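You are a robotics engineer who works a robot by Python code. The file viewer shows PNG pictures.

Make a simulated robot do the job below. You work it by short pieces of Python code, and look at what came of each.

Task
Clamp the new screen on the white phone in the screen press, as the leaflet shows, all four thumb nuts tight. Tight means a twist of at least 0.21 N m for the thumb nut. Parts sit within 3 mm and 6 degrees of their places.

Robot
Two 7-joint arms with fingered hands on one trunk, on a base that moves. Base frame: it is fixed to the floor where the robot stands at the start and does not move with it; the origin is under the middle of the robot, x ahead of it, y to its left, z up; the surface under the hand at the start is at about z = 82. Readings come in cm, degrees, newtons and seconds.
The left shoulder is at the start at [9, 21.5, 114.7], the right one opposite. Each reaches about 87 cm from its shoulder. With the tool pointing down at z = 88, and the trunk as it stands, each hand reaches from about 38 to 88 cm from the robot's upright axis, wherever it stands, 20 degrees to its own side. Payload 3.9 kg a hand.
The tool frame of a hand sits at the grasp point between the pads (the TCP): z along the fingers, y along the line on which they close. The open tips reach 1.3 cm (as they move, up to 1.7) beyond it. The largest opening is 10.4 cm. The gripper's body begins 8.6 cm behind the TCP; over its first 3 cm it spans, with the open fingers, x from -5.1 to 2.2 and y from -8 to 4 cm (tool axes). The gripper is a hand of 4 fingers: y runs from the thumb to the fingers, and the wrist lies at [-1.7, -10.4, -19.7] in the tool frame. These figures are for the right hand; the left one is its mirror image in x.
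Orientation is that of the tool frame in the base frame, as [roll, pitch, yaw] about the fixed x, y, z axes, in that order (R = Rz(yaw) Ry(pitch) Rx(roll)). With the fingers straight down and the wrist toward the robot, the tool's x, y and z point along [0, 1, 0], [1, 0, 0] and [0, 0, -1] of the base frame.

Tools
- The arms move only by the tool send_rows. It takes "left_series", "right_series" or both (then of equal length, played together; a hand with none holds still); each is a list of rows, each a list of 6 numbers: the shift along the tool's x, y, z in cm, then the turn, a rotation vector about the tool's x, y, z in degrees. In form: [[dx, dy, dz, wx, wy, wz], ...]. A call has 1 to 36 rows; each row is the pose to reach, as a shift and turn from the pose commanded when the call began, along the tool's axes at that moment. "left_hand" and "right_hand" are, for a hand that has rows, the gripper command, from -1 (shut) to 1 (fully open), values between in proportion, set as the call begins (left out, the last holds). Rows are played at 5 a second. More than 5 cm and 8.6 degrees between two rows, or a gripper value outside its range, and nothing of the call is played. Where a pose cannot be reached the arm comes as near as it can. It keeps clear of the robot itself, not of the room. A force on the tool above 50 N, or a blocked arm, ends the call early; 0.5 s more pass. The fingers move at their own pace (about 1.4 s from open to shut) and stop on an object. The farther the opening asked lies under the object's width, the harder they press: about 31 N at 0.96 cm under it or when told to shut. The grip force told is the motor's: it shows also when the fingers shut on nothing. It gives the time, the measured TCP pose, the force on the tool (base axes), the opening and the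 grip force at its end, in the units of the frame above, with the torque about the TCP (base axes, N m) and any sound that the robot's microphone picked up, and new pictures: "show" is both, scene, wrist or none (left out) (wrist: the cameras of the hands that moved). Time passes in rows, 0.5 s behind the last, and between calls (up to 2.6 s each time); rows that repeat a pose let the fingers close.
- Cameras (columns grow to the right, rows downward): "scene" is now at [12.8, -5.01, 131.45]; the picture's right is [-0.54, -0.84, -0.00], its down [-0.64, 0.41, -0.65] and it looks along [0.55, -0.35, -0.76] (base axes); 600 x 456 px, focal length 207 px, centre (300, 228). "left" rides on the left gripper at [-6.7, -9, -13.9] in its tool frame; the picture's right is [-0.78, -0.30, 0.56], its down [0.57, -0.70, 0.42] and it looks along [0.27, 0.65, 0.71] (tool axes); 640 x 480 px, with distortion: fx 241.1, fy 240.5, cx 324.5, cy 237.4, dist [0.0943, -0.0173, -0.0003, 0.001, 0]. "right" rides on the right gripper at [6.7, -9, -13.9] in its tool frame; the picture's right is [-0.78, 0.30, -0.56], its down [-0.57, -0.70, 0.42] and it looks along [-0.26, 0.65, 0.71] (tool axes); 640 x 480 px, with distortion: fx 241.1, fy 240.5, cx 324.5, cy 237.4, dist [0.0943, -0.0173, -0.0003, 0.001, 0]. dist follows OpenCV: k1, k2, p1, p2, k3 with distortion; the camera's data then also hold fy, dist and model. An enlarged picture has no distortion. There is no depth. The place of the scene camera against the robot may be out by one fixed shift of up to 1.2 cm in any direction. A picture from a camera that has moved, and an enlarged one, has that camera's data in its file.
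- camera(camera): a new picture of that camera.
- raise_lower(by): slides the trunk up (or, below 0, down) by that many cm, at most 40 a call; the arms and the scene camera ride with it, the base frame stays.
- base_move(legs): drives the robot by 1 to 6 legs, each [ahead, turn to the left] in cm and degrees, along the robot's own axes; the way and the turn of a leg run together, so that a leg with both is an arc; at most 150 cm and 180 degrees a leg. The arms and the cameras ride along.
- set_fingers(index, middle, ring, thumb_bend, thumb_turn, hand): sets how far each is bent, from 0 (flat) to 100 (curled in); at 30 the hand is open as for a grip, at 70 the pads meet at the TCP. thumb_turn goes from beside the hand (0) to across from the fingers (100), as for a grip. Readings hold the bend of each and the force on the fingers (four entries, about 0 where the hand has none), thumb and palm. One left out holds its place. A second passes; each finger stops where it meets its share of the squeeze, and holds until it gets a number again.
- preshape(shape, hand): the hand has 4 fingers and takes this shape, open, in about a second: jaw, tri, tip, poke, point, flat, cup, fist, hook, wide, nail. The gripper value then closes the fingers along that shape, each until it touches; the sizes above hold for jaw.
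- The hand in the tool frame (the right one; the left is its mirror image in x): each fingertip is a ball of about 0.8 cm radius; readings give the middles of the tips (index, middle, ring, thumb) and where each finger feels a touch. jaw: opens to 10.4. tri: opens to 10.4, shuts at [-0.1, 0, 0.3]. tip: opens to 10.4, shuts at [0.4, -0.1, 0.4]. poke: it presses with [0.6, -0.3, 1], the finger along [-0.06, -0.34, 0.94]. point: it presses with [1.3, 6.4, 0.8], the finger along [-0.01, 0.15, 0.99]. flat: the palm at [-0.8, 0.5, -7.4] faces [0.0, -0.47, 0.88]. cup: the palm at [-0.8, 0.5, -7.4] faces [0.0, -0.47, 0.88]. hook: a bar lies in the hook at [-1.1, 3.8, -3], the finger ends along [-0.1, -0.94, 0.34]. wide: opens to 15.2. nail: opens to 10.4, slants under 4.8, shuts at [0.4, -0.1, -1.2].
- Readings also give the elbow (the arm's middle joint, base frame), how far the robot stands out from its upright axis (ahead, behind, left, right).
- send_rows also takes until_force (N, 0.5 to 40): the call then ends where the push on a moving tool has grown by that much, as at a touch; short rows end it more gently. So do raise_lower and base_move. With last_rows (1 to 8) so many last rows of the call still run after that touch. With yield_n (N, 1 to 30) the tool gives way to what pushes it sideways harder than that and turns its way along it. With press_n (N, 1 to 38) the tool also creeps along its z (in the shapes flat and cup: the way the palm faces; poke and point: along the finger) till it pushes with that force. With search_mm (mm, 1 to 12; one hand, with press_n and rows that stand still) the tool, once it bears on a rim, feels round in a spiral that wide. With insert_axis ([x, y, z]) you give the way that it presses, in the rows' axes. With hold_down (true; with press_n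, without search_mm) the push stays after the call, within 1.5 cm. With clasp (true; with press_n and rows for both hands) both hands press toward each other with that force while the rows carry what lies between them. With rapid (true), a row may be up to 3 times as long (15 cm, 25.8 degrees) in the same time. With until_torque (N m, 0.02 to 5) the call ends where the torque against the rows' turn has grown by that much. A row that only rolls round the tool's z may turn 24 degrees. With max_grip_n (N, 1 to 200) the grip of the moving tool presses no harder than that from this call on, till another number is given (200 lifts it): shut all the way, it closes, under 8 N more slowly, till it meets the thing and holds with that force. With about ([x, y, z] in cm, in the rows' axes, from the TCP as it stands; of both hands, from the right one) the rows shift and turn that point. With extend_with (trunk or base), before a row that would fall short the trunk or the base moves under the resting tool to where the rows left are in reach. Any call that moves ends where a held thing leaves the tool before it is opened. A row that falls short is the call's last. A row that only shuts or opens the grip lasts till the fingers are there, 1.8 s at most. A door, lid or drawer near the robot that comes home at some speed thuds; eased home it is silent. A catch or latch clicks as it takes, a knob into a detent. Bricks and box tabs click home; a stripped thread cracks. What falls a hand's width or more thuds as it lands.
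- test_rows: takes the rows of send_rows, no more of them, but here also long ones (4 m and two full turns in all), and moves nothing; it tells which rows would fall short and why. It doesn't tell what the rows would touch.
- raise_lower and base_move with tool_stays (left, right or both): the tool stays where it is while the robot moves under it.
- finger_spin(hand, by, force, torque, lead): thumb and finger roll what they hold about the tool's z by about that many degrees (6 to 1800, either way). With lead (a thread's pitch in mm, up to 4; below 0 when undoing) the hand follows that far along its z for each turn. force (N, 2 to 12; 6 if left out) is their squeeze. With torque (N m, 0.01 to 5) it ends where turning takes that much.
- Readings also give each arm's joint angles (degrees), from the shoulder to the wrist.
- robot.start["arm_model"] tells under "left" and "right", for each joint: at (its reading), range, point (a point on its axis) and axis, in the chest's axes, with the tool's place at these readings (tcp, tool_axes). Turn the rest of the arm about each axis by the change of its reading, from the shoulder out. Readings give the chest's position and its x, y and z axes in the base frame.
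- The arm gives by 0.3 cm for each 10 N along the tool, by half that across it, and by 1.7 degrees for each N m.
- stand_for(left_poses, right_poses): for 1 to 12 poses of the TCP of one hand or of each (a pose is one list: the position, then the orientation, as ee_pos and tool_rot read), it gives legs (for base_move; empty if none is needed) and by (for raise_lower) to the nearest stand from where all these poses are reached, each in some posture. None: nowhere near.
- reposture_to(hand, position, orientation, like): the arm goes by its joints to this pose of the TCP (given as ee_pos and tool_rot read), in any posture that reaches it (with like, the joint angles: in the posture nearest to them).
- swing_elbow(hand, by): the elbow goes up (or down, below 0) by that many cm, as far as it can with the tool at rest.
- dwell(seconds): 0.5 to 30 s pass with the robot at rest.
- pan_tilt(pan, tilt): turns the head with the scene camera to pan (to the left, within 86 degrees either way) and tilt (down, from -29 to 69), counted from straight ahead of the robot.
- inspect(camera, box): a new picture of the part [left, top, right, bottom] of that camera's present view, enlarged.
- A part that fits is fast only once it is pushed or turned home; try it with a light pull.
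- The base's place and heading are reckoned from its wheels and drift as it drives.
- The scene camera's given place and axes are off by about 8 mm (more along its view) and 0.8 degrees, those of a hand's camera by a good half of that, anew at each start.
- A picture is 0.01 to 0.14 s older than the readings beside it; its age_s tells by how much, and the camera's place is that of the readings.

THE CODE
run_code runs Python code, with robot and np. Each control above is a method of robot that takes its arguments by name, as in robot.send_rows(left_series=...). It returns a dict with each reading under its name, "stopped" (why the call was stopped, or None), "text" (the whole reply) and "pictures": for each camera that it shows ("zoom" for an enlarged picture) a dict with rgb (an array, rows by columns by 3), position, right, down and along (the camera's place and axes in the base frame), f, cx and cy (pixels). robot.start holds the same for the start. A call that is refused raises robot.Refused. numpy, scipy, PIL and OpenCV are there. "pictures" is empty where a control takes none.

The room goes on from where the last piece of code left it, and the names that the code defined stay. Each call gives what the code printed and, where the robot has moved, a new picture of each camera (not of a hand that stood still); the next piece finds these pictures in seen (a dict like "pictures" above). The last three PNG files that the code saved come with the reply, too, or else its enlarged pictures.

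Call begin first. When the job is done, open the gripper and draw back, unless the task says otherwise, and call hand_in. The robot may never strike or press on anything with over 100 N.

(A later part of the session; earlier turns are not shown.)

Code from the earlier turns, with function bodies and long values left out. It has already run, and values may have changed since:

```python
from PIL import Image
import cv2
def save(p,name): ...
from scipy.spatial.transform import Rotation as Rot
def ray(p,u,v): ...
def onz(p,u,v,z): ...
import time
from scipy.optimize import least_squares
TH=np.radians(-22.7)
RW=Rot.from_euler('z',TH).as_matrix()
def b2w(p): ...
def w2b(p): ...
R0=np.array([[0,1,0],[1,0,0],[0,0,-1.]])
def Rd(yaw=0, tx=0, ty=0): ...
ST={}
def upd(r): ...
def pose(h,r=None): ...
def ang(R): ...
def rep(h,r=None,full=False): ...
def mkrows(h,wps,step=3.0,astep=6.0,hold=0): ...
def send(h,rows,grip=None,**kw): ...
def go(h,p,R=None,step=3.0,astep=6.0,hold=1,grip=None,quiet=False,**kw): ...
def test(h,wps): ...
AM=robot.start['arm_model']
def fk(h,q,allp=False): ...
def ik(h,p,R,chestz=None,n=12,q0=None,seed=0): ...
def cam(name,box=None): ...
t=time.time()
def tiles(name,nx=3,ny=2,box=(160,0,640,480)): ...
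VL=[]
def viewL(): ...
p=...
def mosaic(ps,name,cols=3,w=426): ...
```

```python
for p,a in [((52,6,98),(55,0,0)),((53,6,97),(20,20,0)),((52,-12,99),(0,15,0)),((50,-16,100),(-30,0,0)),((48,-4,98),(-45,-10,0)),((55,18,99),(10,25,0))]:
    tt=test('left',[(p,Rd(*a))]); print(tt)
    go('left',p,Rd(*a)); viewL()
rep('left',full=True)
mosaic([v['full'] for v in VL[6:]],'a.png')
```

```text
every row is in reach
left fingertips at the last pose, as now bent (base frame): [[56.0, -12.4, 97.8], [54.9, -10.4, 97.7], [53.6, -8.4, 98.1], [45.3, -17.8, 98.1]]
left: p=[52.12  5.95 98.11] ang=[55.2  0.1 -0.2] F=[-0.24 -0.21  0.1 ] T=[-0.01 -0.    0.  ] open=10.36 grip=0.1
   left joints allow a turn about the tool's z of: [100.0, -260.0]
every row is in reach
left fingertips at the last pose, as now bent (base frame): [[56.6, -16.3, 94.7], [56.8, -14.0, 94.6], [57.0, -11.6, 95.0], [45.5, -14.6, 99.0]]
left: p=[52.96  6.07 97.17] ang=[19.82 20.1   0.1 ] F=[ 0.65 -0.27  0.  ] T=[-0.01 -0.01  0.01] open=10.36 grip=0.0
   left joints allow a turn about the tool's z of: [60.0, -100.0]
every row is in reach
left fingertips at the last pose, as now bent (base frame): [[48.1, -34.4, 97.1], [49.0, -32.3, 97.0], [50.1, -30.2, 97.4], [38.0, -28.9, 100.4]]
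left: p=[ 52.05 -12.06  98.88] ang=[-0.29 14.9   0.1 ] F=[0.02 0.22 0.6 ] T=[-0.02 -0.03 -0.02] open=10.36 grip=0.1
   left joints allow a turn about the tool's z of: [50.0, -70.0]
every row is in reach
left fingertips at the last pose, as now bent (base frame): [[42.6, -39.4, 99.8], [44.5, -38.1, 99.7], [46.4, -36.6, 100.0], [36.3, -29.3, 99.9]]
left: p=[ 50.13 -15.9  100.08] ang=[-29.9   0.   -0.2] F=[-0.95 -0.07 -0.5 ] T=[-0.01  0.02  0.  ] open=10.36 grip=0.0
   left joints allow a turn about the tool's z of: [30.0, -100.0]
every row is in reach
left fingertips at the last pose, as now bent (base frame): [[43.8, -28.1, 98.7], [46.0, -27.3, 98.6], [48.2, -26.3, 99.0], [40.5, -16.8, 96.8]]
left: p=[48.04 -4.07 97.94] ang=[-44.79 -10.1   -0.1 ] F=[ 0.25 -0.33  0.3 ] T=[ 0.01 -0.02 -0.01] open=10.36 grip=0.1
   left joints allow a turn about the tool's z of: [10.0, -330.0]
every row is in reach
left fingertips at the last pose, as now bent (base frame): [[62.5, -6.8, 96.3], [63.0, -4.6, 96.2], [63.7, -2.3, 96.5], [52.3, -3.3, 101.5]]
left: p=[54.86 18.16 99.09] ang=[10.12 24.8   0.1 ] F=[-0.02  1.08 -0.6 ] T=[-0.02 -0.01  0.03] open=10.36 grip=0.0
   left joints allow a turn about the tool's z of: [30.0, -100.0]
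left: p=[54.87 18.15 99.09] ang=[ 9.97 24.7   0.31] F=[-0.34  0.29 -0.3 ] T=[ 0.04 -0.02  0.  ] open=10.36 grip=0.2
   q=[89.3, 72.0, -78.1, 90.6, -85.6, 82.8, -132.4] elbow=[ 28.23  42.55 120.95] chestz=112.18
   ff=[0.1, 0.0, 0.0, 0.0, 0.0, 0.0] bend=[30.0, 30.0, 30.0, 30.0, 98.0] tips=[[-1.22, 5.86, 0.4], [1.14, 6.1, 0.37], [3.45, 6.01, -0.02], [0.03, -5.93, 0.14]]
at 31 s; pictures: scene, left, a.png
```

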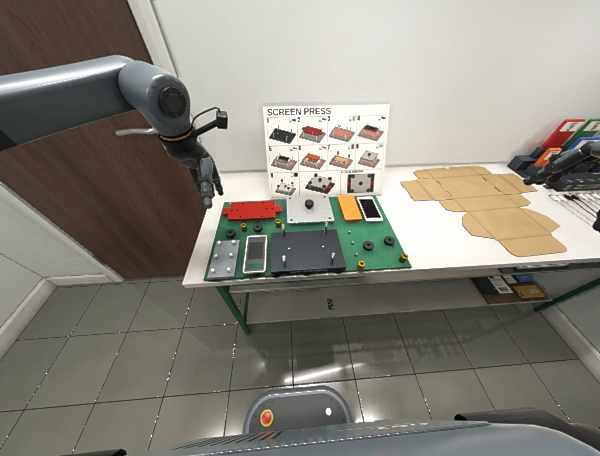

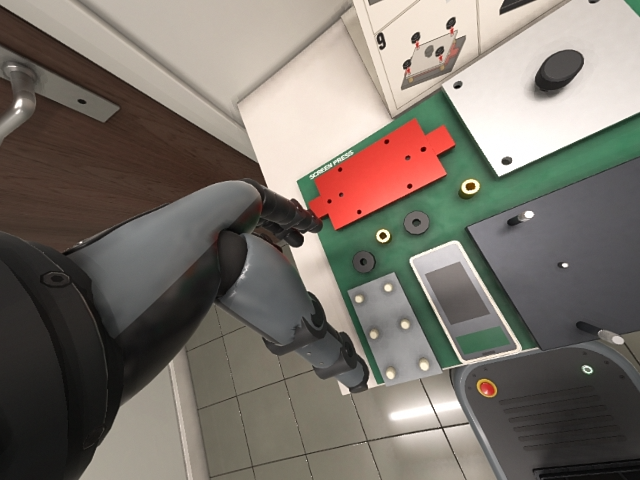

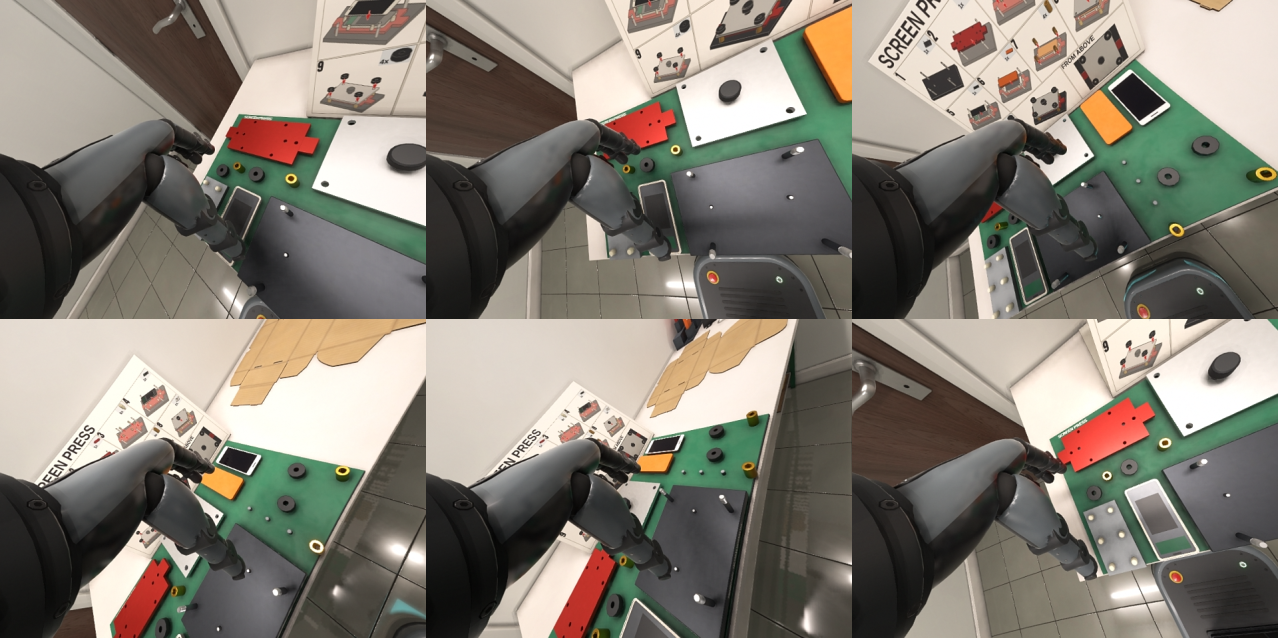

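```python
CAL={'left':np.zeros(6),'right':np.zeros(6),'scene':np.zeros(6)}
def cp(p,c=None):
    c=CAL[p['name']] if c is None else c
    o,M=p['o'],p['M']
    if 'adj' in p:
        o=o+p['adj'][:3]; M=Rot.from_rotvec(p['adj'][3:],degrees=True).as_matrix()@M
    return o+M@c[:3], M@Rot.from_rotvec(c[3:],degrees=True).as_matrix()
def nrm(p,uv):
    uv=np.atleast_2d(np.array(uv,float))
    if p.get('dist') is not None:
        K=np.array([[p['f'],0,p['cx']],[0,p.get('fy',p['f']),p['cy']],[0,0,1.]])
        return cv2.undistortPoints(uv[:,None,:],K,np.array(p['dist'],float))[:,0,:]
    return (uv-[p['cx'],p['cy']])/p['f']
def proj(p,X,c=None):
    o,M=cp(p,c); Y=(np.atleast_2d(np.array(X,float))-o)@M
    xy=Y[:,:2]/np.maximum(Y[:,2:],1e-3)
    if p.get('dist') is not None:
        k1,k2,p1,p2,k3=p['dist']; r2=(xy**2).sum(1); x,y=xy.T; g=1+k1*r2+k2*r2**2
        g=np.where(r2>3.2,10,g)
        xy=np.c_[x*g+2*p1*x*y+p2*(r2+2*x*x),y*g+p1*(r2+2*y*y)+2*p2*x*y]
    return xy*[p['f'],p.get('fy',p['f'])]+[p['cx'],p['cy']]
def rayw(p,u,v):
    o,M=cp(p); n=nrm(p,[u,v])[0]; d=M@np.r_[n,1]; return o,d/np.linalg.norm(d)
def onz(p,u,v,z):
    o,d=rayw(p,u,v); return o+d*(z-o[2])/d[2]
def tri(rs):
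    A=np.zeros((3,3));b=np.zeros(3)
    for o,d in rs: P=np.eye(3)-np.outer(d,d); A+=P; b+=P@o
    X=np.linalg.solve(A,b); return X,[round(float(np.linalg.norm(np.cross(X-o,d))),3) for o,d in rs]
sift=cv2.SIFT_create(contrastThreshold=0.03)
def feats(v):
    N=[];D=[]
    for t in v['tiles']:
        k,d=sift.detectAndCompute(cv2.cvtColor(t['rgb'],cv2.COLOR_RGB2GRAY),None)
        if d is None: continue
        N.append(nrm(t,[x.pt for x in k])); D.append(d)
    v['N']=np.vstack(N); v['D']=np.vstack(D)
def pairs(V):
    for v in V:
        if 'N' not in v: feats(v)
    out=[]; bf=cv2.BFMatcher()
    for i in range(len(V)):
        for j in range(i+1,len(V)):
            m=[a for a,b in bf.knnMatch(V[i]['D'],V[j]['D'],k=2) if a.distance<0.7*b.distance]
            if not m: continue
            a=V[i]['N'][[x.queryIdx for x in m]]; b=V[j]['N'][[x.trainIdx for x in m]]
            k=np.linalg.norm(a-b,axis=1)>0.02
            a,b=a[k],b[k]
            if len(a)<1: continue
            e=epi(V[i]['full'],V[j]['full'],a,b,None)
            k=np.abs(e)<0.04
            if k.sum()>8: out.append((i,j,a[k],b[k]))
    return out
def epi(p,q,a,b,c):
    o1,M1=cp(p,c);o2,M2=cp(q,c)
    d1=np.c_[a,np.ones(len(a))]@M1.T; d2=np.c_[b,np.ones(len(b))]@M2.T
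    d1/=np.linalg.norm(d1,axis=1)[:,None]; d2/=np.linalg.norm(d2,axis=1)[:,None]
    t=o2-o1; t/=np.linalg.norm(t); n1=np.cross(t,d1); n2=np.cross(t,d2)
    return (n1*d2).sum(1)/np.sqrt((n1**2).sum(1)+(n2**2).sum(1))
PL=pairs(VL); print([(i,j,len(a)) for i,j,a,b in PL])
def res(c): return np.concatenate([epi(VL[i]['full'],VL[j]['full'],a,b,c) for i,j,a,b in PL])*1000
print('before',np.median(np.abs(res(np.zeros(6)))))
s=least_squares(res,np.zeros(6),loss='cauchy',f_scale=3); s=least_squares(res,s.x,loss='cauchy',f_scale=1)
print(s.x,np.median(np.abs(res(s.x)))); CAL['left']=s.x
print([(i,j,round(float(np.median(epi(VL[i]['full'],VL[j]['full'],a,b,s.x))*1000),1)) for i,j,a,b in PL])
```

```text
[(0, 1, 184), (0, 2, 254), (0, 3, 172), (0, 4, 322), (0, 5, 191), (0, 6, 64), (0, 7, 93), (0, 8, 183), (0, 9, 42), (0, 10, 24), (0, 11, 27), (1, 2, 105), (1, 3, 50), (1, 4, 81), (1, 5, 145), (1, 6, 124), (1, 7, 135), (1, 8, 21), (1, 9, 10), (1, 11, 41), (2, 3, 474), (2, 4, 353), (2, 5, 112), (2, 6, 61), (2, 7, 84), (2, 8, 186), (2, 9, 114), (2, 10, 104), (2, 11, 21), (3, 4, 258), (3, 5, 56), (3, 6, 22), (3, 7, 41), (3, 8, 167), (3, 9, 110), (3, 10, 166), (4, 5, 120), (4, 6, 38), (4, 7, 65), (4, 8, 175), (4, 9, 90), (4, 10, 71), (4, 11, 11), (5, 6, 110), (5, 7, 120), (5, 8, 32), (5, 9, 18), (5, 10, 12), (5, 11, 29), (6, 7, 162), (6, 11, 65), (7, 8, 17), (7, 9, 16), (7, 11, 83), (8, 9, 74), (8, 10, 43), (8, 11, 9), (9, 10, 91)]
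before 2.747778860082089
[ 0.16 -0.23 -0.74 -0.15  0.33 -0.05] 1.3629539757034954
[(0, 1, 1.7), (0, 2, 2.0), (0, 3, 2.2), (0, 4, -1.6), (0, 5, 0.4), (0, 6, -3.0), (0, 7, -3.5), (0, 8, -1.2), (0, 9, -1.3), (0, 10, -1.4), (0, 11, 0.7), (1, 2, -0.7), (1, 3, -1.4), (1, 4, -1.4), (1, 5, 2.7), (1, 6, -1.6), (1, 7, -1.3), (1, 8, -11.0), (1, 9, -0.6), (1, 11, 3.5), (2, 3, 0.3), (2, 4, 0.1), (2, 5, 2.6), (2, 6, -1.4), (2, 7, -1.6), (2, 8, 0.4), (2, 9, -0.0), (2, 10, -1.1), (2, 11, 1.4), (3, 4, 0.2), (3, 5, 2.8), (3, 6, 0.3), (3, 7, -0.9), (3, 8, 0.8), (3, 9, 0.2), (3, 10, -1.0), (4, 5, -0.3), (4, 6, 0.7), (4, 7, -2.0), (4, 8, -0.1), (4, 9, -0.0), (4, 10, -0.3), (4, 11, -0.9), (5, 6, 6.3), (5, 7, 4.1), (5, 8, -3.3), (5, 9, -4.4), (5, 10, -0.6), (5, 11, 1.8), (6, 7, -1.5), (6, 11, -3.7), (7, 8, 0.9), (7, 9, 6.5), (7, 11, -1.6), (8, 9, -0.5), (8, 10, 0.2), (8, 11, -0.0), (9, 10, 0.7)]
at 31 s; pictures: none, as the robot has not moved
```

```python
def setadj(v,a):
    for p in [v['full']]+v['tiles']: p['adj']=np.array(a)
def ba(V,P,name,sp=0.04,sr=0.08,fixc=False):
    n=len(V)
    def f(x):
        for i,v in enumerate(V): v['full']['adj']=x[6+6*i:12+6*i]
        c=CAL[name] if fixc else x[:6]
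        e=np.concatenate([epi(V[i]['full'],V[j]['full'],a,b,c)*min(1,np.sqrt(40/len(a))) for i,j,a,b in P])*1000/0.7
        e=np.sign(e)*np.sqrt(np.log1p(e**2))
        A=x[6:].reshape(n,6)
        return np.r_[e,(A[:,:3]/sp).ravel(),(A[:,3:]/sr).ravel(),x[:3]/0.6,x[3:6]/0.6]
    s=least_squares(f,np.r_[CAL[name],np.zeros(6*n)],max_nfev=40)
    f(s.x)
    if not fixc: CAL[name]=s.x[:6]
    for i,v in enumerate(V): setadj(v,s.x[6+6*i:12+6*i])
    cov=np.linalg.inv(s.jac.T@s.jac)
    print('cal',s.x[:6],'+-',np.sqrt(np.diag(cov))[:6]); print(s.x[6:].reshape(n,6))
    print('med',np.median(np.abs(np.concatenate([epi(V[i]['full'],V[j]['full'],a,b,None) for i,j,a,b in P])))*1000)
print([np.abs(t['o']-VL[0]['full']['o']).max() for t in VL[0]['tiles']])
t=time.time(); ba(VL,PL,'left'); print(time.time()-t)
```

```text
[np.float64(0.0), np.float64(0.0), np.float64(0.0), np.float64(0.0), np.float64(0.0), np.float64(0.0)]
cal [-0.01  0.02 -0.68  0.15  0.6  -0.04] +- [0.05 0.04 0.05 0.06 0.05 0.05]
[[ 0.02 -0.01 -0.06  0.    0.12 -0.02]
 [ 0.07  0.05 -0.02  0.07  0.06  0.08]
 [-0.01 -0.02  0.01  0.01 -0.01  0.04]
 [ 0.03  0.06  0.15  0.07  0.12 -0.  ]
 [-0.01 -0.06 -0.02 -0.01 -0.07  0.02]
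 [-0.08 -0.01 -0.02  0.06  0.12  0.02]
 [ 0.06 -0.02  0.06 -0.06 -0.11 -0.01]
 [-0.    0.03  0.05  0.04 -0.06  0.04]
 [-0.    0.01 -0.04 -0.03  0.01 -0.02]
 [ 0.   -0.02  0.01 -0.02 -0.02  0.  ]
 [-0.02  0.01 -0.04 -0.12 -0.18 -0.07]
 [-0.06 -0.01 -0.08 -0.08 -0.01 -0.  ]]
med 0.21624010373016436
14.204454898834229
at 31 s; pictures: none, as the robot has not moved
```

```python
def sample(v,X):
    ps=v['tiles'] if isinstance(v,dict) and 'tiles' in v else ([v] if isinstance(v,dict) else v)
    sh=X.shape[:-1]; out=np.zeros(sh+(3,),np.uint8); best=np.full(sh,-1.)
    for p in ps:
        uv=proj(p,X.reshape(-1,3)).reshape(sh+(2,)).astype(np.float32); H,W=p['rgb'].shape[:2]
        m=np.minimum(np.minimum(uv[...,0],W-1-uv[...,0]),np.minimum(uv[...,1],H-1-uv[...,1]))
        k=(m>=0)&(m>best)
        if k.any():
            im=cv2.remap(p['rgb'],uv[...,0],uv[...,1],cv2.INTER_CUBIC); out[k]=im[k]; best[k]=m[k]
    return out
def ortho(v,x0,x1,y0,y1,z,s=30,grid=None,marks=None):
    xs=x1-(np.arange(int(round((x1-x0)*s))))/s; ys=y1-(np.arange(int(round((y1-y0)*s))))/s
    X=np.stack(list(np.meshgrid(xs,ys,indexing='ij'))+[np.full((len(xs),len(ys)),float(z))],-1)
    im=sample(v,X)
    if grid:
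        ov=im.copy()
        for x in np.arange(np.ceil(x0/grid)*grid,x1,grid):
            r=int(round((x1-x)*s)); cv2.line(ov,(0,r),(im.shape[1],r),(0,255,255),1)
        for y in np.arange(np.ceil(y0/grid)*grid,y1,grid):
            c=int(round((y1-y)*s)); cv2.line(ov,(c,0),(c,im.shape[0]),(0,255,255),1)
        im=cv2.addWeighted(im,0.75,ov,0.25,0)
        for x in np.arange(np.ceil(x0/grid)*grid,x1,grid): cv2.putText(im,f'{x:g}',(1,int((x1-x)*s)-2),0,0.4,(255,255,0),1)
        for y in np.arange(np.ceil(y0/grid)*grid,y1,grid): cv2.putText(im,f'{y:g}',(int((y1-y)*s)+2,11),0,0.4,(255,255,0),1)
    for m in (marks if marks is not None else []):
        cv2.drawMarker(im,(int(round((y1-m[1])*s)),int(round((x1-m[0])*s))),(255,0,255),cv2.MARKER_CROSS,9,1)
    return im
def sv(im,name): Image.fromarray(im).save(name)
sv(ortho(VL[11],38,74,-12,26,83,26,2),'a.png')
sv(ortho(VL[8],38,74,-36,2,83,26,2),'b.png')
sv(ortho(VL[0],38,74,-24,22,83,24,2),'c.png')
```

```text
at 31 s; pictures: a.png, b.png, c.png
```

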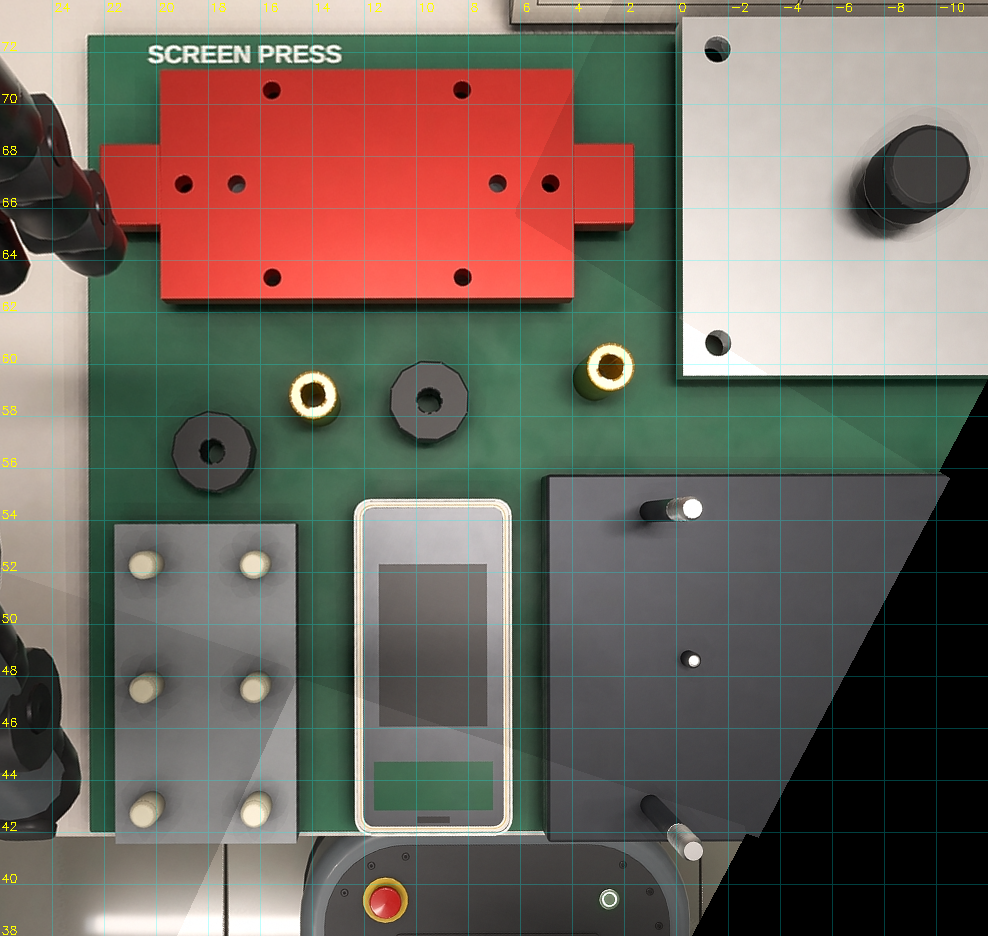

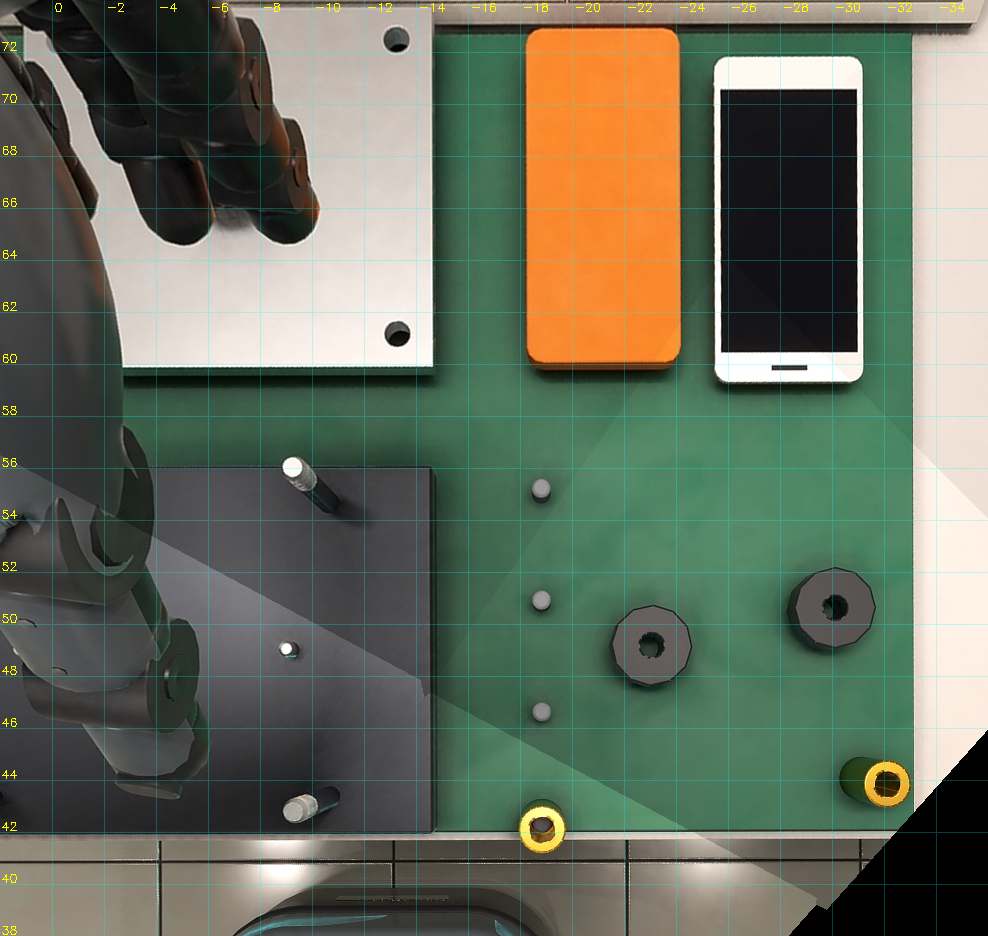

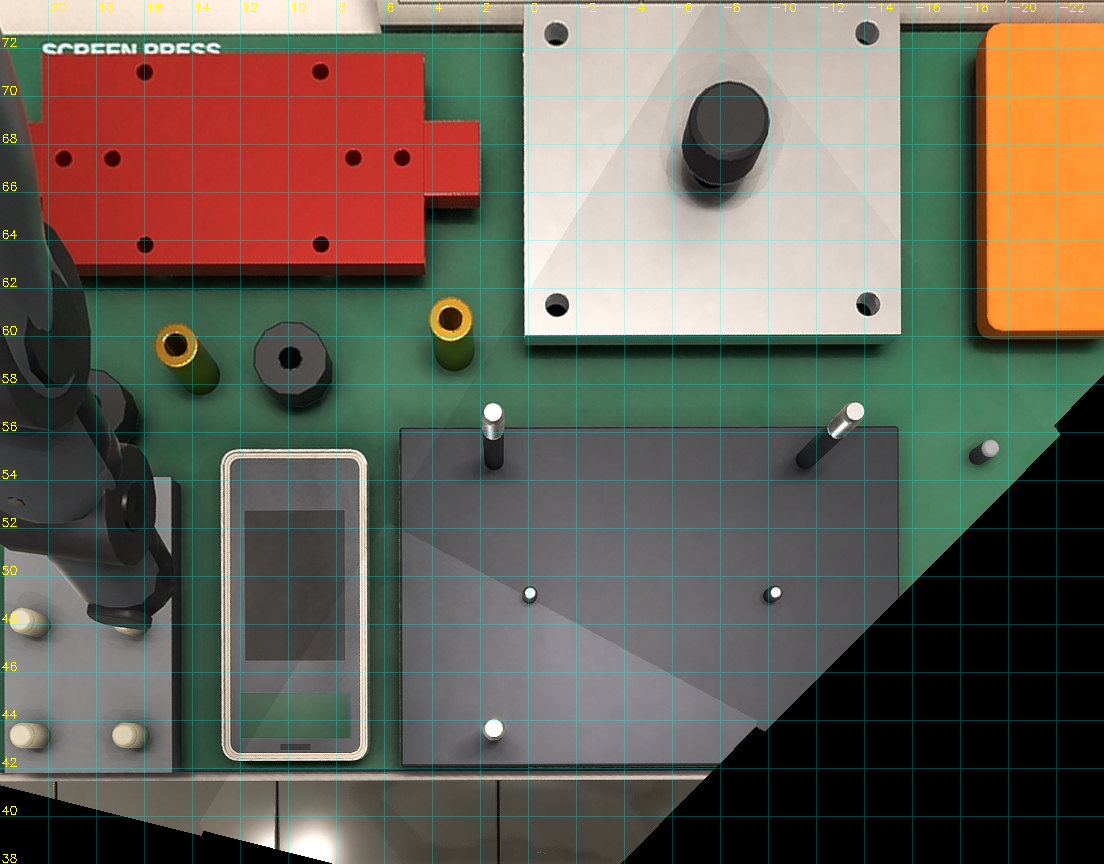

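```python
from scipy.ndimage import map_coordinates, gaussian_filter
from scipy.optimize import minimize
def vfull(v): return v['full'] if isinstance(v,dict) and 'full' in v else (v if isinstance(v,dict) else v[0])
def circ(v,X,r,srch=0.3,sign=0,s=60,rfree=True):
    w=r+srch+0.2
    im=ortho(v,X[0]-w,X[0]+w,X[1]-w,X[1]+w,X[2],s)
    if (im.sum(2)==0).mean()>0.05: return None
    g=gaussian_filter(np.sqrt(im.astype(float)),(1.2,1.2,0))
    th=np.linspace(0,2*np.pi,48,endpoint=False); c,sn=np.cos(th),np.sin(th)
    def score(q):
        q=np.atleast_2d(q)
        def at(rr): 
            return np.stack([map_coordinates(g[...,k],[(w-q[:,0:1]-rr*c)*s,(w-q[:,1:2]-rr*sn)*s],order=1,mode='nearest') for k in range(3)],-1)
        d=at(q[:,2:3]+0.025)-at(q[:,2:3]-0.025)
        e=np.linalg.norm(d,axis=-1)
        if sign: e=e*np.sign(sign*d.sum(-1))
        return (np.sign(e)*np.sqrt(np.abs(e))).mean(1)
    a=np.arange(-srch,srch+1e-6,0.025); G=np.array([(x,y,r) for x in a for y in a])
    q=G[np.argmax(score(G))]
    if rfree: o=minimize(lambda q:-score(q)[0]+(abs(q[2]-r)>0.25*r)*10,q,method='Nelder-Mead',options=dict(xatol=1e-3,fatol=1e-4,initial_simplex=[q]+list(q+0.02*np.eye(3)))); q=o.x
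    else: o=minimize(lambda q:-score([q[0],q[1],r])[0],q[:2],method='Nelder-Mead',options=dict(xatol=1e-3,fatol=1e-4,initial_simplex=[q[:2]]+list(q[:2]+0.02*np.eye(2)))); q=np.r_[o.x,r]
    im=im.copy(); cv2.circle(im,(int((w-q[1])*s*16),int((w-q[0])*s*16)),int(q[2]*s*16),(0,255,255),1,cv2.LINE_AA,4)
    return np.array([X[0]+q[0],X[1]+q[1],X[2]]),q[2],-o.fun,im
def mcirc(V,X,r,sign=0,srch=0.5,tol=0.06,rfree=True):
    X=np.array(X,float); ims=[]
    for it in range(2):
        rs=[];rad=[];ims=[];sc=[]
        for v in V:
            c=circ(v,X,r,srch if it==0 else 0.15,sign,rfree=rfree)
            ims.append(np.zeros((70,70,3),np.uint8) if c is None else cv2.resize(c[3],(70,70),interpolation=cv2.INTER_AREA))
            if c is None: continue
            o=cp(vfull(v))[0]; d=c[0]-o; rs.append((o,d/np.linalg.norm(d))); rad.append(c[1]); sc.append(c[2])
        best=None
        for i in range(len(rs)):
            for j in range(i+1,len(rs)):
                if rs[i][1]@rs[j][1]>0.99: continue
                Y,_=tri([rs[i],rs[j]]); e=np.array([np.linalg.norm(np.cross(Y-o,d)) for o,d in rs]); k=e<tol
                val=(np.array(sc)[k]).sum()
                if k.sum()>=2 and (best is None or val>best[0]): best=(val,k)
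        if best is None: return X,None,0,np.hstack(ims)
        k=best[1]; X,e=tri([x for x,kk in zip(rs,k) if kk]); r=float(np.median(np.array(rad)[k]))
    return X,r,int(k.sum()),np.hstack(ims)
F={}
def meas(V,lst,name='a.png'):
    rows=[]
    for n,X,r,sg in lst:
        X,rr,k,im=mcirc(V,X,r,sg); F[n]=X; print(n,X,None if rr is None else round(rr,3),k); rows.append(im)
    sv(np.vstack(rows),name)
t=time.time()
meas(VL,[('rh_FL',(70.1,15.5,83.7),.32,1),('rh_FR',(70.1,8.4,83.7),.32,1),('rh_NL',(63.1,15.5,83.7),.32,1),('rh_NR',(63.1,8.4,83.7),.32,1),('rh_L',(66.6,18.8,83.7),.32,1),('rh_R',(66.6,5.1,83.7),.32,1),('rd_L',(66.6,16.9,83.7),.32,1),('rd_R',(66.6,7,83.7),.32,1),
 ('th_NL',(60.7,-1.2,83.5),.45,1),('th_NR',(60.7,-13.5,83.5),.45,1),('th_FL',(71.8,-1.2,83.5),.45,1),('th_FR',(71.8,-13.5,83.5),.45,1)])
print(time.time()-t)
print([cp(v['full'])[0].round(1) for v in VL])
```

```text
rh_FL [69.81 15.33 84.43] 0.311 9
rh_FR [69.83  8.34 84.42] 0.311 12
rh_NL [62.93 15.33 84.4 ] 0.314 8
rh_NR [62.95  8.32 84.41] 0.317 11
rh_L [66.37 18.6  84.4 ] 0.308 7
rh_R [66.39  5.09 84.41] 0.313 11
rd_L [66.38 16.65 84.39] 0.313 9
rd_R [66.39  7.03 84.41] 0.311 11
th_NL [60.52 -1.09 84.42] 0.47 10
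th_NR [ 60.56 -13.5   84.4 ] 0.468 8
th_FL [71.33 -1.05 84.42] 0.468 12
th_FR [ 71.36 -13.47  84.42] 0.467 9
10.858101606369019
[array([ 42.6,   1.1, 116.5]), array([ 46.7,  13.3, 112.7]), array([ 43.4,  21. , 110.5]), array([ 38.2,  12.1, 109.4]), array([ 42.3,  -5.1, 108.5]), array([ 51.3,  -7.6, 111.7]), array([ 52.4,  -5.6, 112.6]), array([ 51.7,  -1.8, 113.8]), array([ 46.6, -18.8, 115.4]), array([ 38.5, -17.2, 114.6]), array([ 34.8,  -0.6, 110.3]), array([ 53.6,  10.8, 116.2])]
at 31 s; pictures: a.png
```

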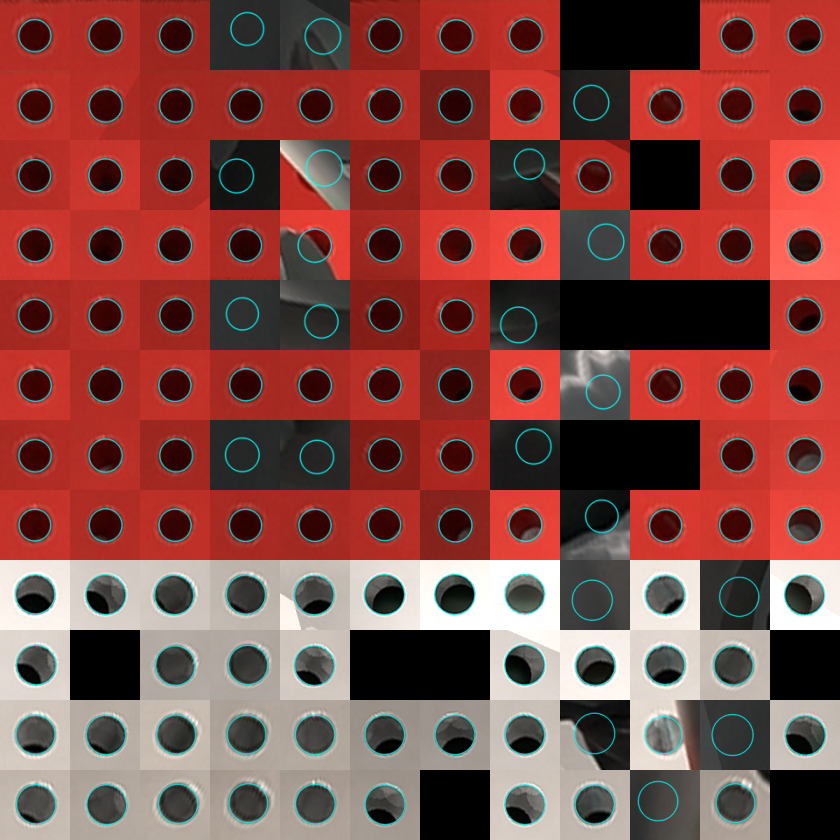

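```python
def guess(obs):
    rs=[]
    for vi,X in obs:
        o=cp(VL[vi]['full'])[0]; d=np.array(X,float)-o; rs.append((o,d/np.linalg.norm(d)))
    return tri(rs)[0]
g=dict(st_FL=guess([(11,(54.45,-0.6,83)),(0,(56.85,1.5,83))]), st_FR=guess([(8,(56.05,-9.25,83)),(0,(56.9,-13.6,83))]),
 st_NL=guess([(11,(41.3,-0.65,83)),(0,(43.65,1.45,83))]), dw_L=guess([(11,(48.6,-0.7,83)),(0,(49.3,-0.1,83))]), dw_R=guess([(8,(49.05,-9.05,83)),(0,(49.35,-10.3,83))]),
 sp1=guess([(11,(58.8,13.95,83)),(0,(59.65,14.7,83))]), sp2=guess([(11,(59.9,2.5,83)),(0,(60.7,3.25,83))]), n2=guess([(11,(58.6,9.5,83)),(0,(59.1,9.95,83))]),
 knob=guess([(11,(67.55,-9.6,83)),(0,(68.85,-8.35,83))]), pg6=guess([(11,(42.75,16.25,83)),(0,(43.4,16.85,83))]))
for k,v in g.items(): print(k,v)
def at(vi,X,z):
    o=cp(VL[vi]['full'])[0]; d=np.array(X,float)-o; return o+d*(z-o[2])/d[2]
zs=g['st_FL'][2]; zp=g['sp1'][2]; zn=g['n2'][2]
meas(VL,[('st_FL',g['st_FL'],.3,-1),('st_FR',g['st_FR'],.3,-1),('st_NL',g['st_NL'],.3,-1),('st_NR',at(8,(42.85,-9.3,83),zs),.3,-1),('dw_L',g['dw_L'],.2,-1),('dw_R',g['dw_R'],.2,-1),
('sp1',g['sp1'],.78,-1),('sp2',g['sp2'],.78,-1),('sp3',at(8,(42.1,-18.85,83),zp),.78,-1),('sp4',at(8,(43.85,-32.1,83),zp),.78,-1),
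('n1',at(11,(56.65,17.9,83),zn),.42,1),('n2',g['n2'],.42,1),('n3',at(8,(49.2,-23,83),zn),.42,1),('n4',at(8,(50.65,-30.1,83),zn),.42,1),('knob',g['knob'],1.3,0)])
```

```text
st_FL [54.31  1.44 88.97]
st_FR [ 54.35 -11.    88.93]
st_NL [43.47  1.39 88.88]
dw_L [48.9  -0.02 84.97]
dw_R [48.93 -9.64 84.96]
sp1 [58.42 13.72 85.42]
sp2 [59.45  3.09 85.34]
n2 [58.38  9.56 84.48]
knob [65.99 -7.32 86.67]
pg6 [43.36 15.95 84.9 ]
st_FL [54.3   1.43 88.97] 0.302 10
st_FR [ 54.36 -10.97  88.91] 0.303 5
st_NL [43.5   1.39 88.93] 0.3 6
st_NR [ 43.53 -10.96  88.82] 0.309 4
dw_L [48.9   0.02 85.06] 0.201 9
dw_R [48.94 -9.58 84.99] 0.202 5
sp1 [58.46 13.74 85.26] 0.811 9
sp2 [59.47  3.11 85.24] 0.805 11
sp3 [ 42.47 -18.82  85.11] 0.798 3
sp4 [ 44.08 -31.22  85.11] 0.804 3
n1 [56.54 17.55 84.39] 0.427 8
n2 [58.42  9.56 84.41] 0.424 11
n3 [ 49.13 -22.87  84.31] 0.445 3
n4 [ 50.51 -29.65  84.33] 0.434 3
knob [65.98 -7.29 87.01] 1.295 9
at 31 s; pictures: a.png
```

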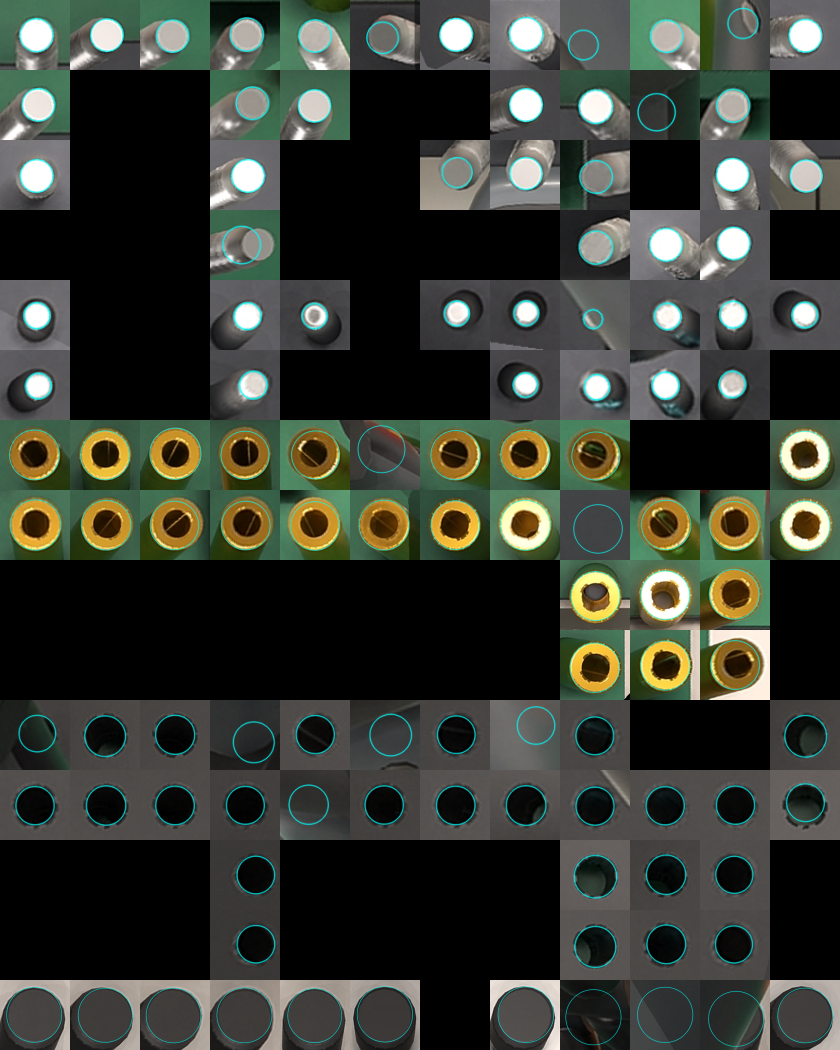

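```python
def sweep(V,vi,X,zr=(82,86.5),w=0.5,s=40,use=None):
    o=cp(vfull(V[vi]))[0]; d=np.array(X,float)-o; zs=np.arange(zr[0],zr[1],0.05); out=[]
    def pt(v,P):
        im=ortho(v,P[0]-w,P[0]+w,P[1]-w,P[1]+w,P[2],s)
        if (im.sum(2)==0).any(): return None
        g=gaussian_filter(np.sqrt(im.astype(float)),(1,1,0)); g=np.stack(np.gradient(g,axis=(0,1))); return g/(np.linalg.norm(g)+1e-6)
    sc=np.zeros((len(zs),len(V)))
    for a,z in enumerate(zs):
        P=o+d*(z-o[2])/d[2]; r=pt(V[vi],P)
        for j,v in enumerate(V):
            if j==vi or (use and j not in use): continue
            q=pt(v,P)
            if q is not None: sc[a,j]=(q*r).sum()
    tot=(np.maximum(sc,0)**3).sum(1); z=zs[np.argmax(tot)]
    return o+d*(z-o[2])/d[2],[(j,round(float(zs[sc[:,j].argmax()]),2)) for j in range(len(V)) if sc[:,j].max()>0.7]
t=time.time()
for n,vi,X in [('mat text',11,(71.9,14,83)),('base FL',0,(56.15,5.3,83)),('base FR',0,(56.2,-15.4,83)),('phone slot',11,(42.5,9.9,83)),('phone green',11,(44.7,11.6,83)),('phone batt',11,(52.3,11.4,83)),('phone corner',11,(54.6,12.1,83)),('screen slit',8,(59.9,-27.7,83)),('screen black',8,(60.45,-30.9,83)),('pad',8,(72.8,-23.9,83)),('block',11,(53.85,21.6,83)),('mat corner',11,(72.65,22.6,83)),('mat corner R',8,(42.05,-33.1,83))]:
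    print(n,*sweep(VL,vi,X))
print(time.time()-t)
```

```text
mat text [72.01 14.02 82.8 ] [(0, 82.8), (1, 82.8), (5, 82.8), (6, 82.75), (7, 82.75)]
base FL [55.62  5.14 84.3 ] [(4, 84.35), (5, 84.35), (6, 84.25), (7, 84.25), (9, 84.3), (10, 84.3), (11, 84.3)]
base FR [ 55.65 -14.73  84.35] [(3, 84.35), (9, 84.35)]
phone slot [42.9   9.93 84.2 ] [(0, 84.2), (1, 84.15), (8, 84.2)]
phone green [45.02 11.57 84.2 ] [(0, 84.25), (1, 84.5), (3, 84.2), (8, 84.2)]
phone batt [52.35 11.38 84.25] [(0, 84.25), (1, 84.25), (2, 84.25), (3, 84.25), (4, 84.25), (5, 84.25), (6, 84.2), (7, 84.2), (8, 84.2)]
phone corner [54.56 12.05 84.35] [(0, 84.35), (1, 84.3), (2, 84.35), (7, 84.35)]
screen slit [ 59.53 -27.45  83.9 ] [(3, 83.9), (9, 83.9), (10, 83.85)]
screen black [ 60.07 -30.56  83.9 ] [(3, 83.9), (9, 83.95), (10, 83.8)]
pad [ 70.13 -23.38  86.3 ] []
block [53.84 21.34 83.8 ] [(1, 83.8), (2, 83.85), (3, 83.8)]
mat corner [72.82 22.71 82.7 ] [(1, 82.7), (2, 82.75), (5, 82.7), (6, 82.65)]
Traceback (most recent call last):
  File "code16", line 19, in <module>
    print(n,*sweep(VL,vi,X))
             ~~~~~^^^^^^^^^
  File "code16", line 14, in sweep
    if q is not None: sc[a,j]=(q*r).sum()
                               ~^~
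TypeError: unsupported operand type(s) for *: 'float' and 'NoneType'
at 31 s; pictures: none, as the robot has not moved
```

```python
def side(v,A,B,z0,z1,s=80,grid=0.5):
    A=np.array(A,float);B=np.array(B,float);L=np.linalg.norm(B-A)
    us=np.arange(int(L*s))/s; zs=z1-np.arange(int((z1-z0)*s))/s
    P=A[None]+us[:,None]*(B-A)/L
    X=np.concatenate([np.broadcast_to(P[None],(len(zs),len(us),2)),np.broadcast_to(zs[:,None,None],(len(zs),len(us),1))],-1)
    im=sample(v,X); im=(255*(im/255.)**0.7).astype(np.uint8); ov=im.copy()
    for z in np.arange(np.ceil(z0/grid)*grid,z1,grid):
        r=int(round((z1-z)*s)); cv2.line(ov,(0,r),(im.shape[1],r),(0,255,255),1)
    im=cv2.addWeighted(im,0.8,ov,0.2,0)
    for z in np.arange(np.ceil(z0/grid)*grid,z1,grid): cv2.putText(im,f'{z:g}',(1,int((z1-z)*s)-2),0,0.4,(255,255,0),1)
    return im
def grid_im(ims,cols):
    h=max(i.shape[0] for i in ims);w=max(i.shape[1] for i in ims)
    ims=[np.pad(i,((0,h-i.shape[0]+4),(0,w-i.shape[1]+4),(0,0))) for i in ims]
    while len(ims)%cols: ims.append(np.zeros_like(ims[0]))
    return np.vstack([np.hstack(ims[i:i+cols]) for i in range(0,len(ims),cols)])
sv(grid_im([side(VL[2],(62.15,8),(62.15,2),82,85.5),side(VL[3],(59.3,1),(59.3,-5),82,85.5),
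 side(VL[3],(59.4,-21),(59.4,-27),82,85.5),side(VL[9],(42.4,13),(42.4,7),82,85.5),
 side(VL[3],(43.36,19),(43.36,13),82,86),side(VL[3],(54.35,-8),(54.35,-14),84,89.5)],2),'a.png')
sv(ortho(VL[11],40,57,4,24,84.35,50,1),'b.png')
sv(ortho(VL[8],57,74,-33,-16,83.9,50,1),'c.png')
```

```text
at 31 s; pictures: a.png, b.png, c.png
```

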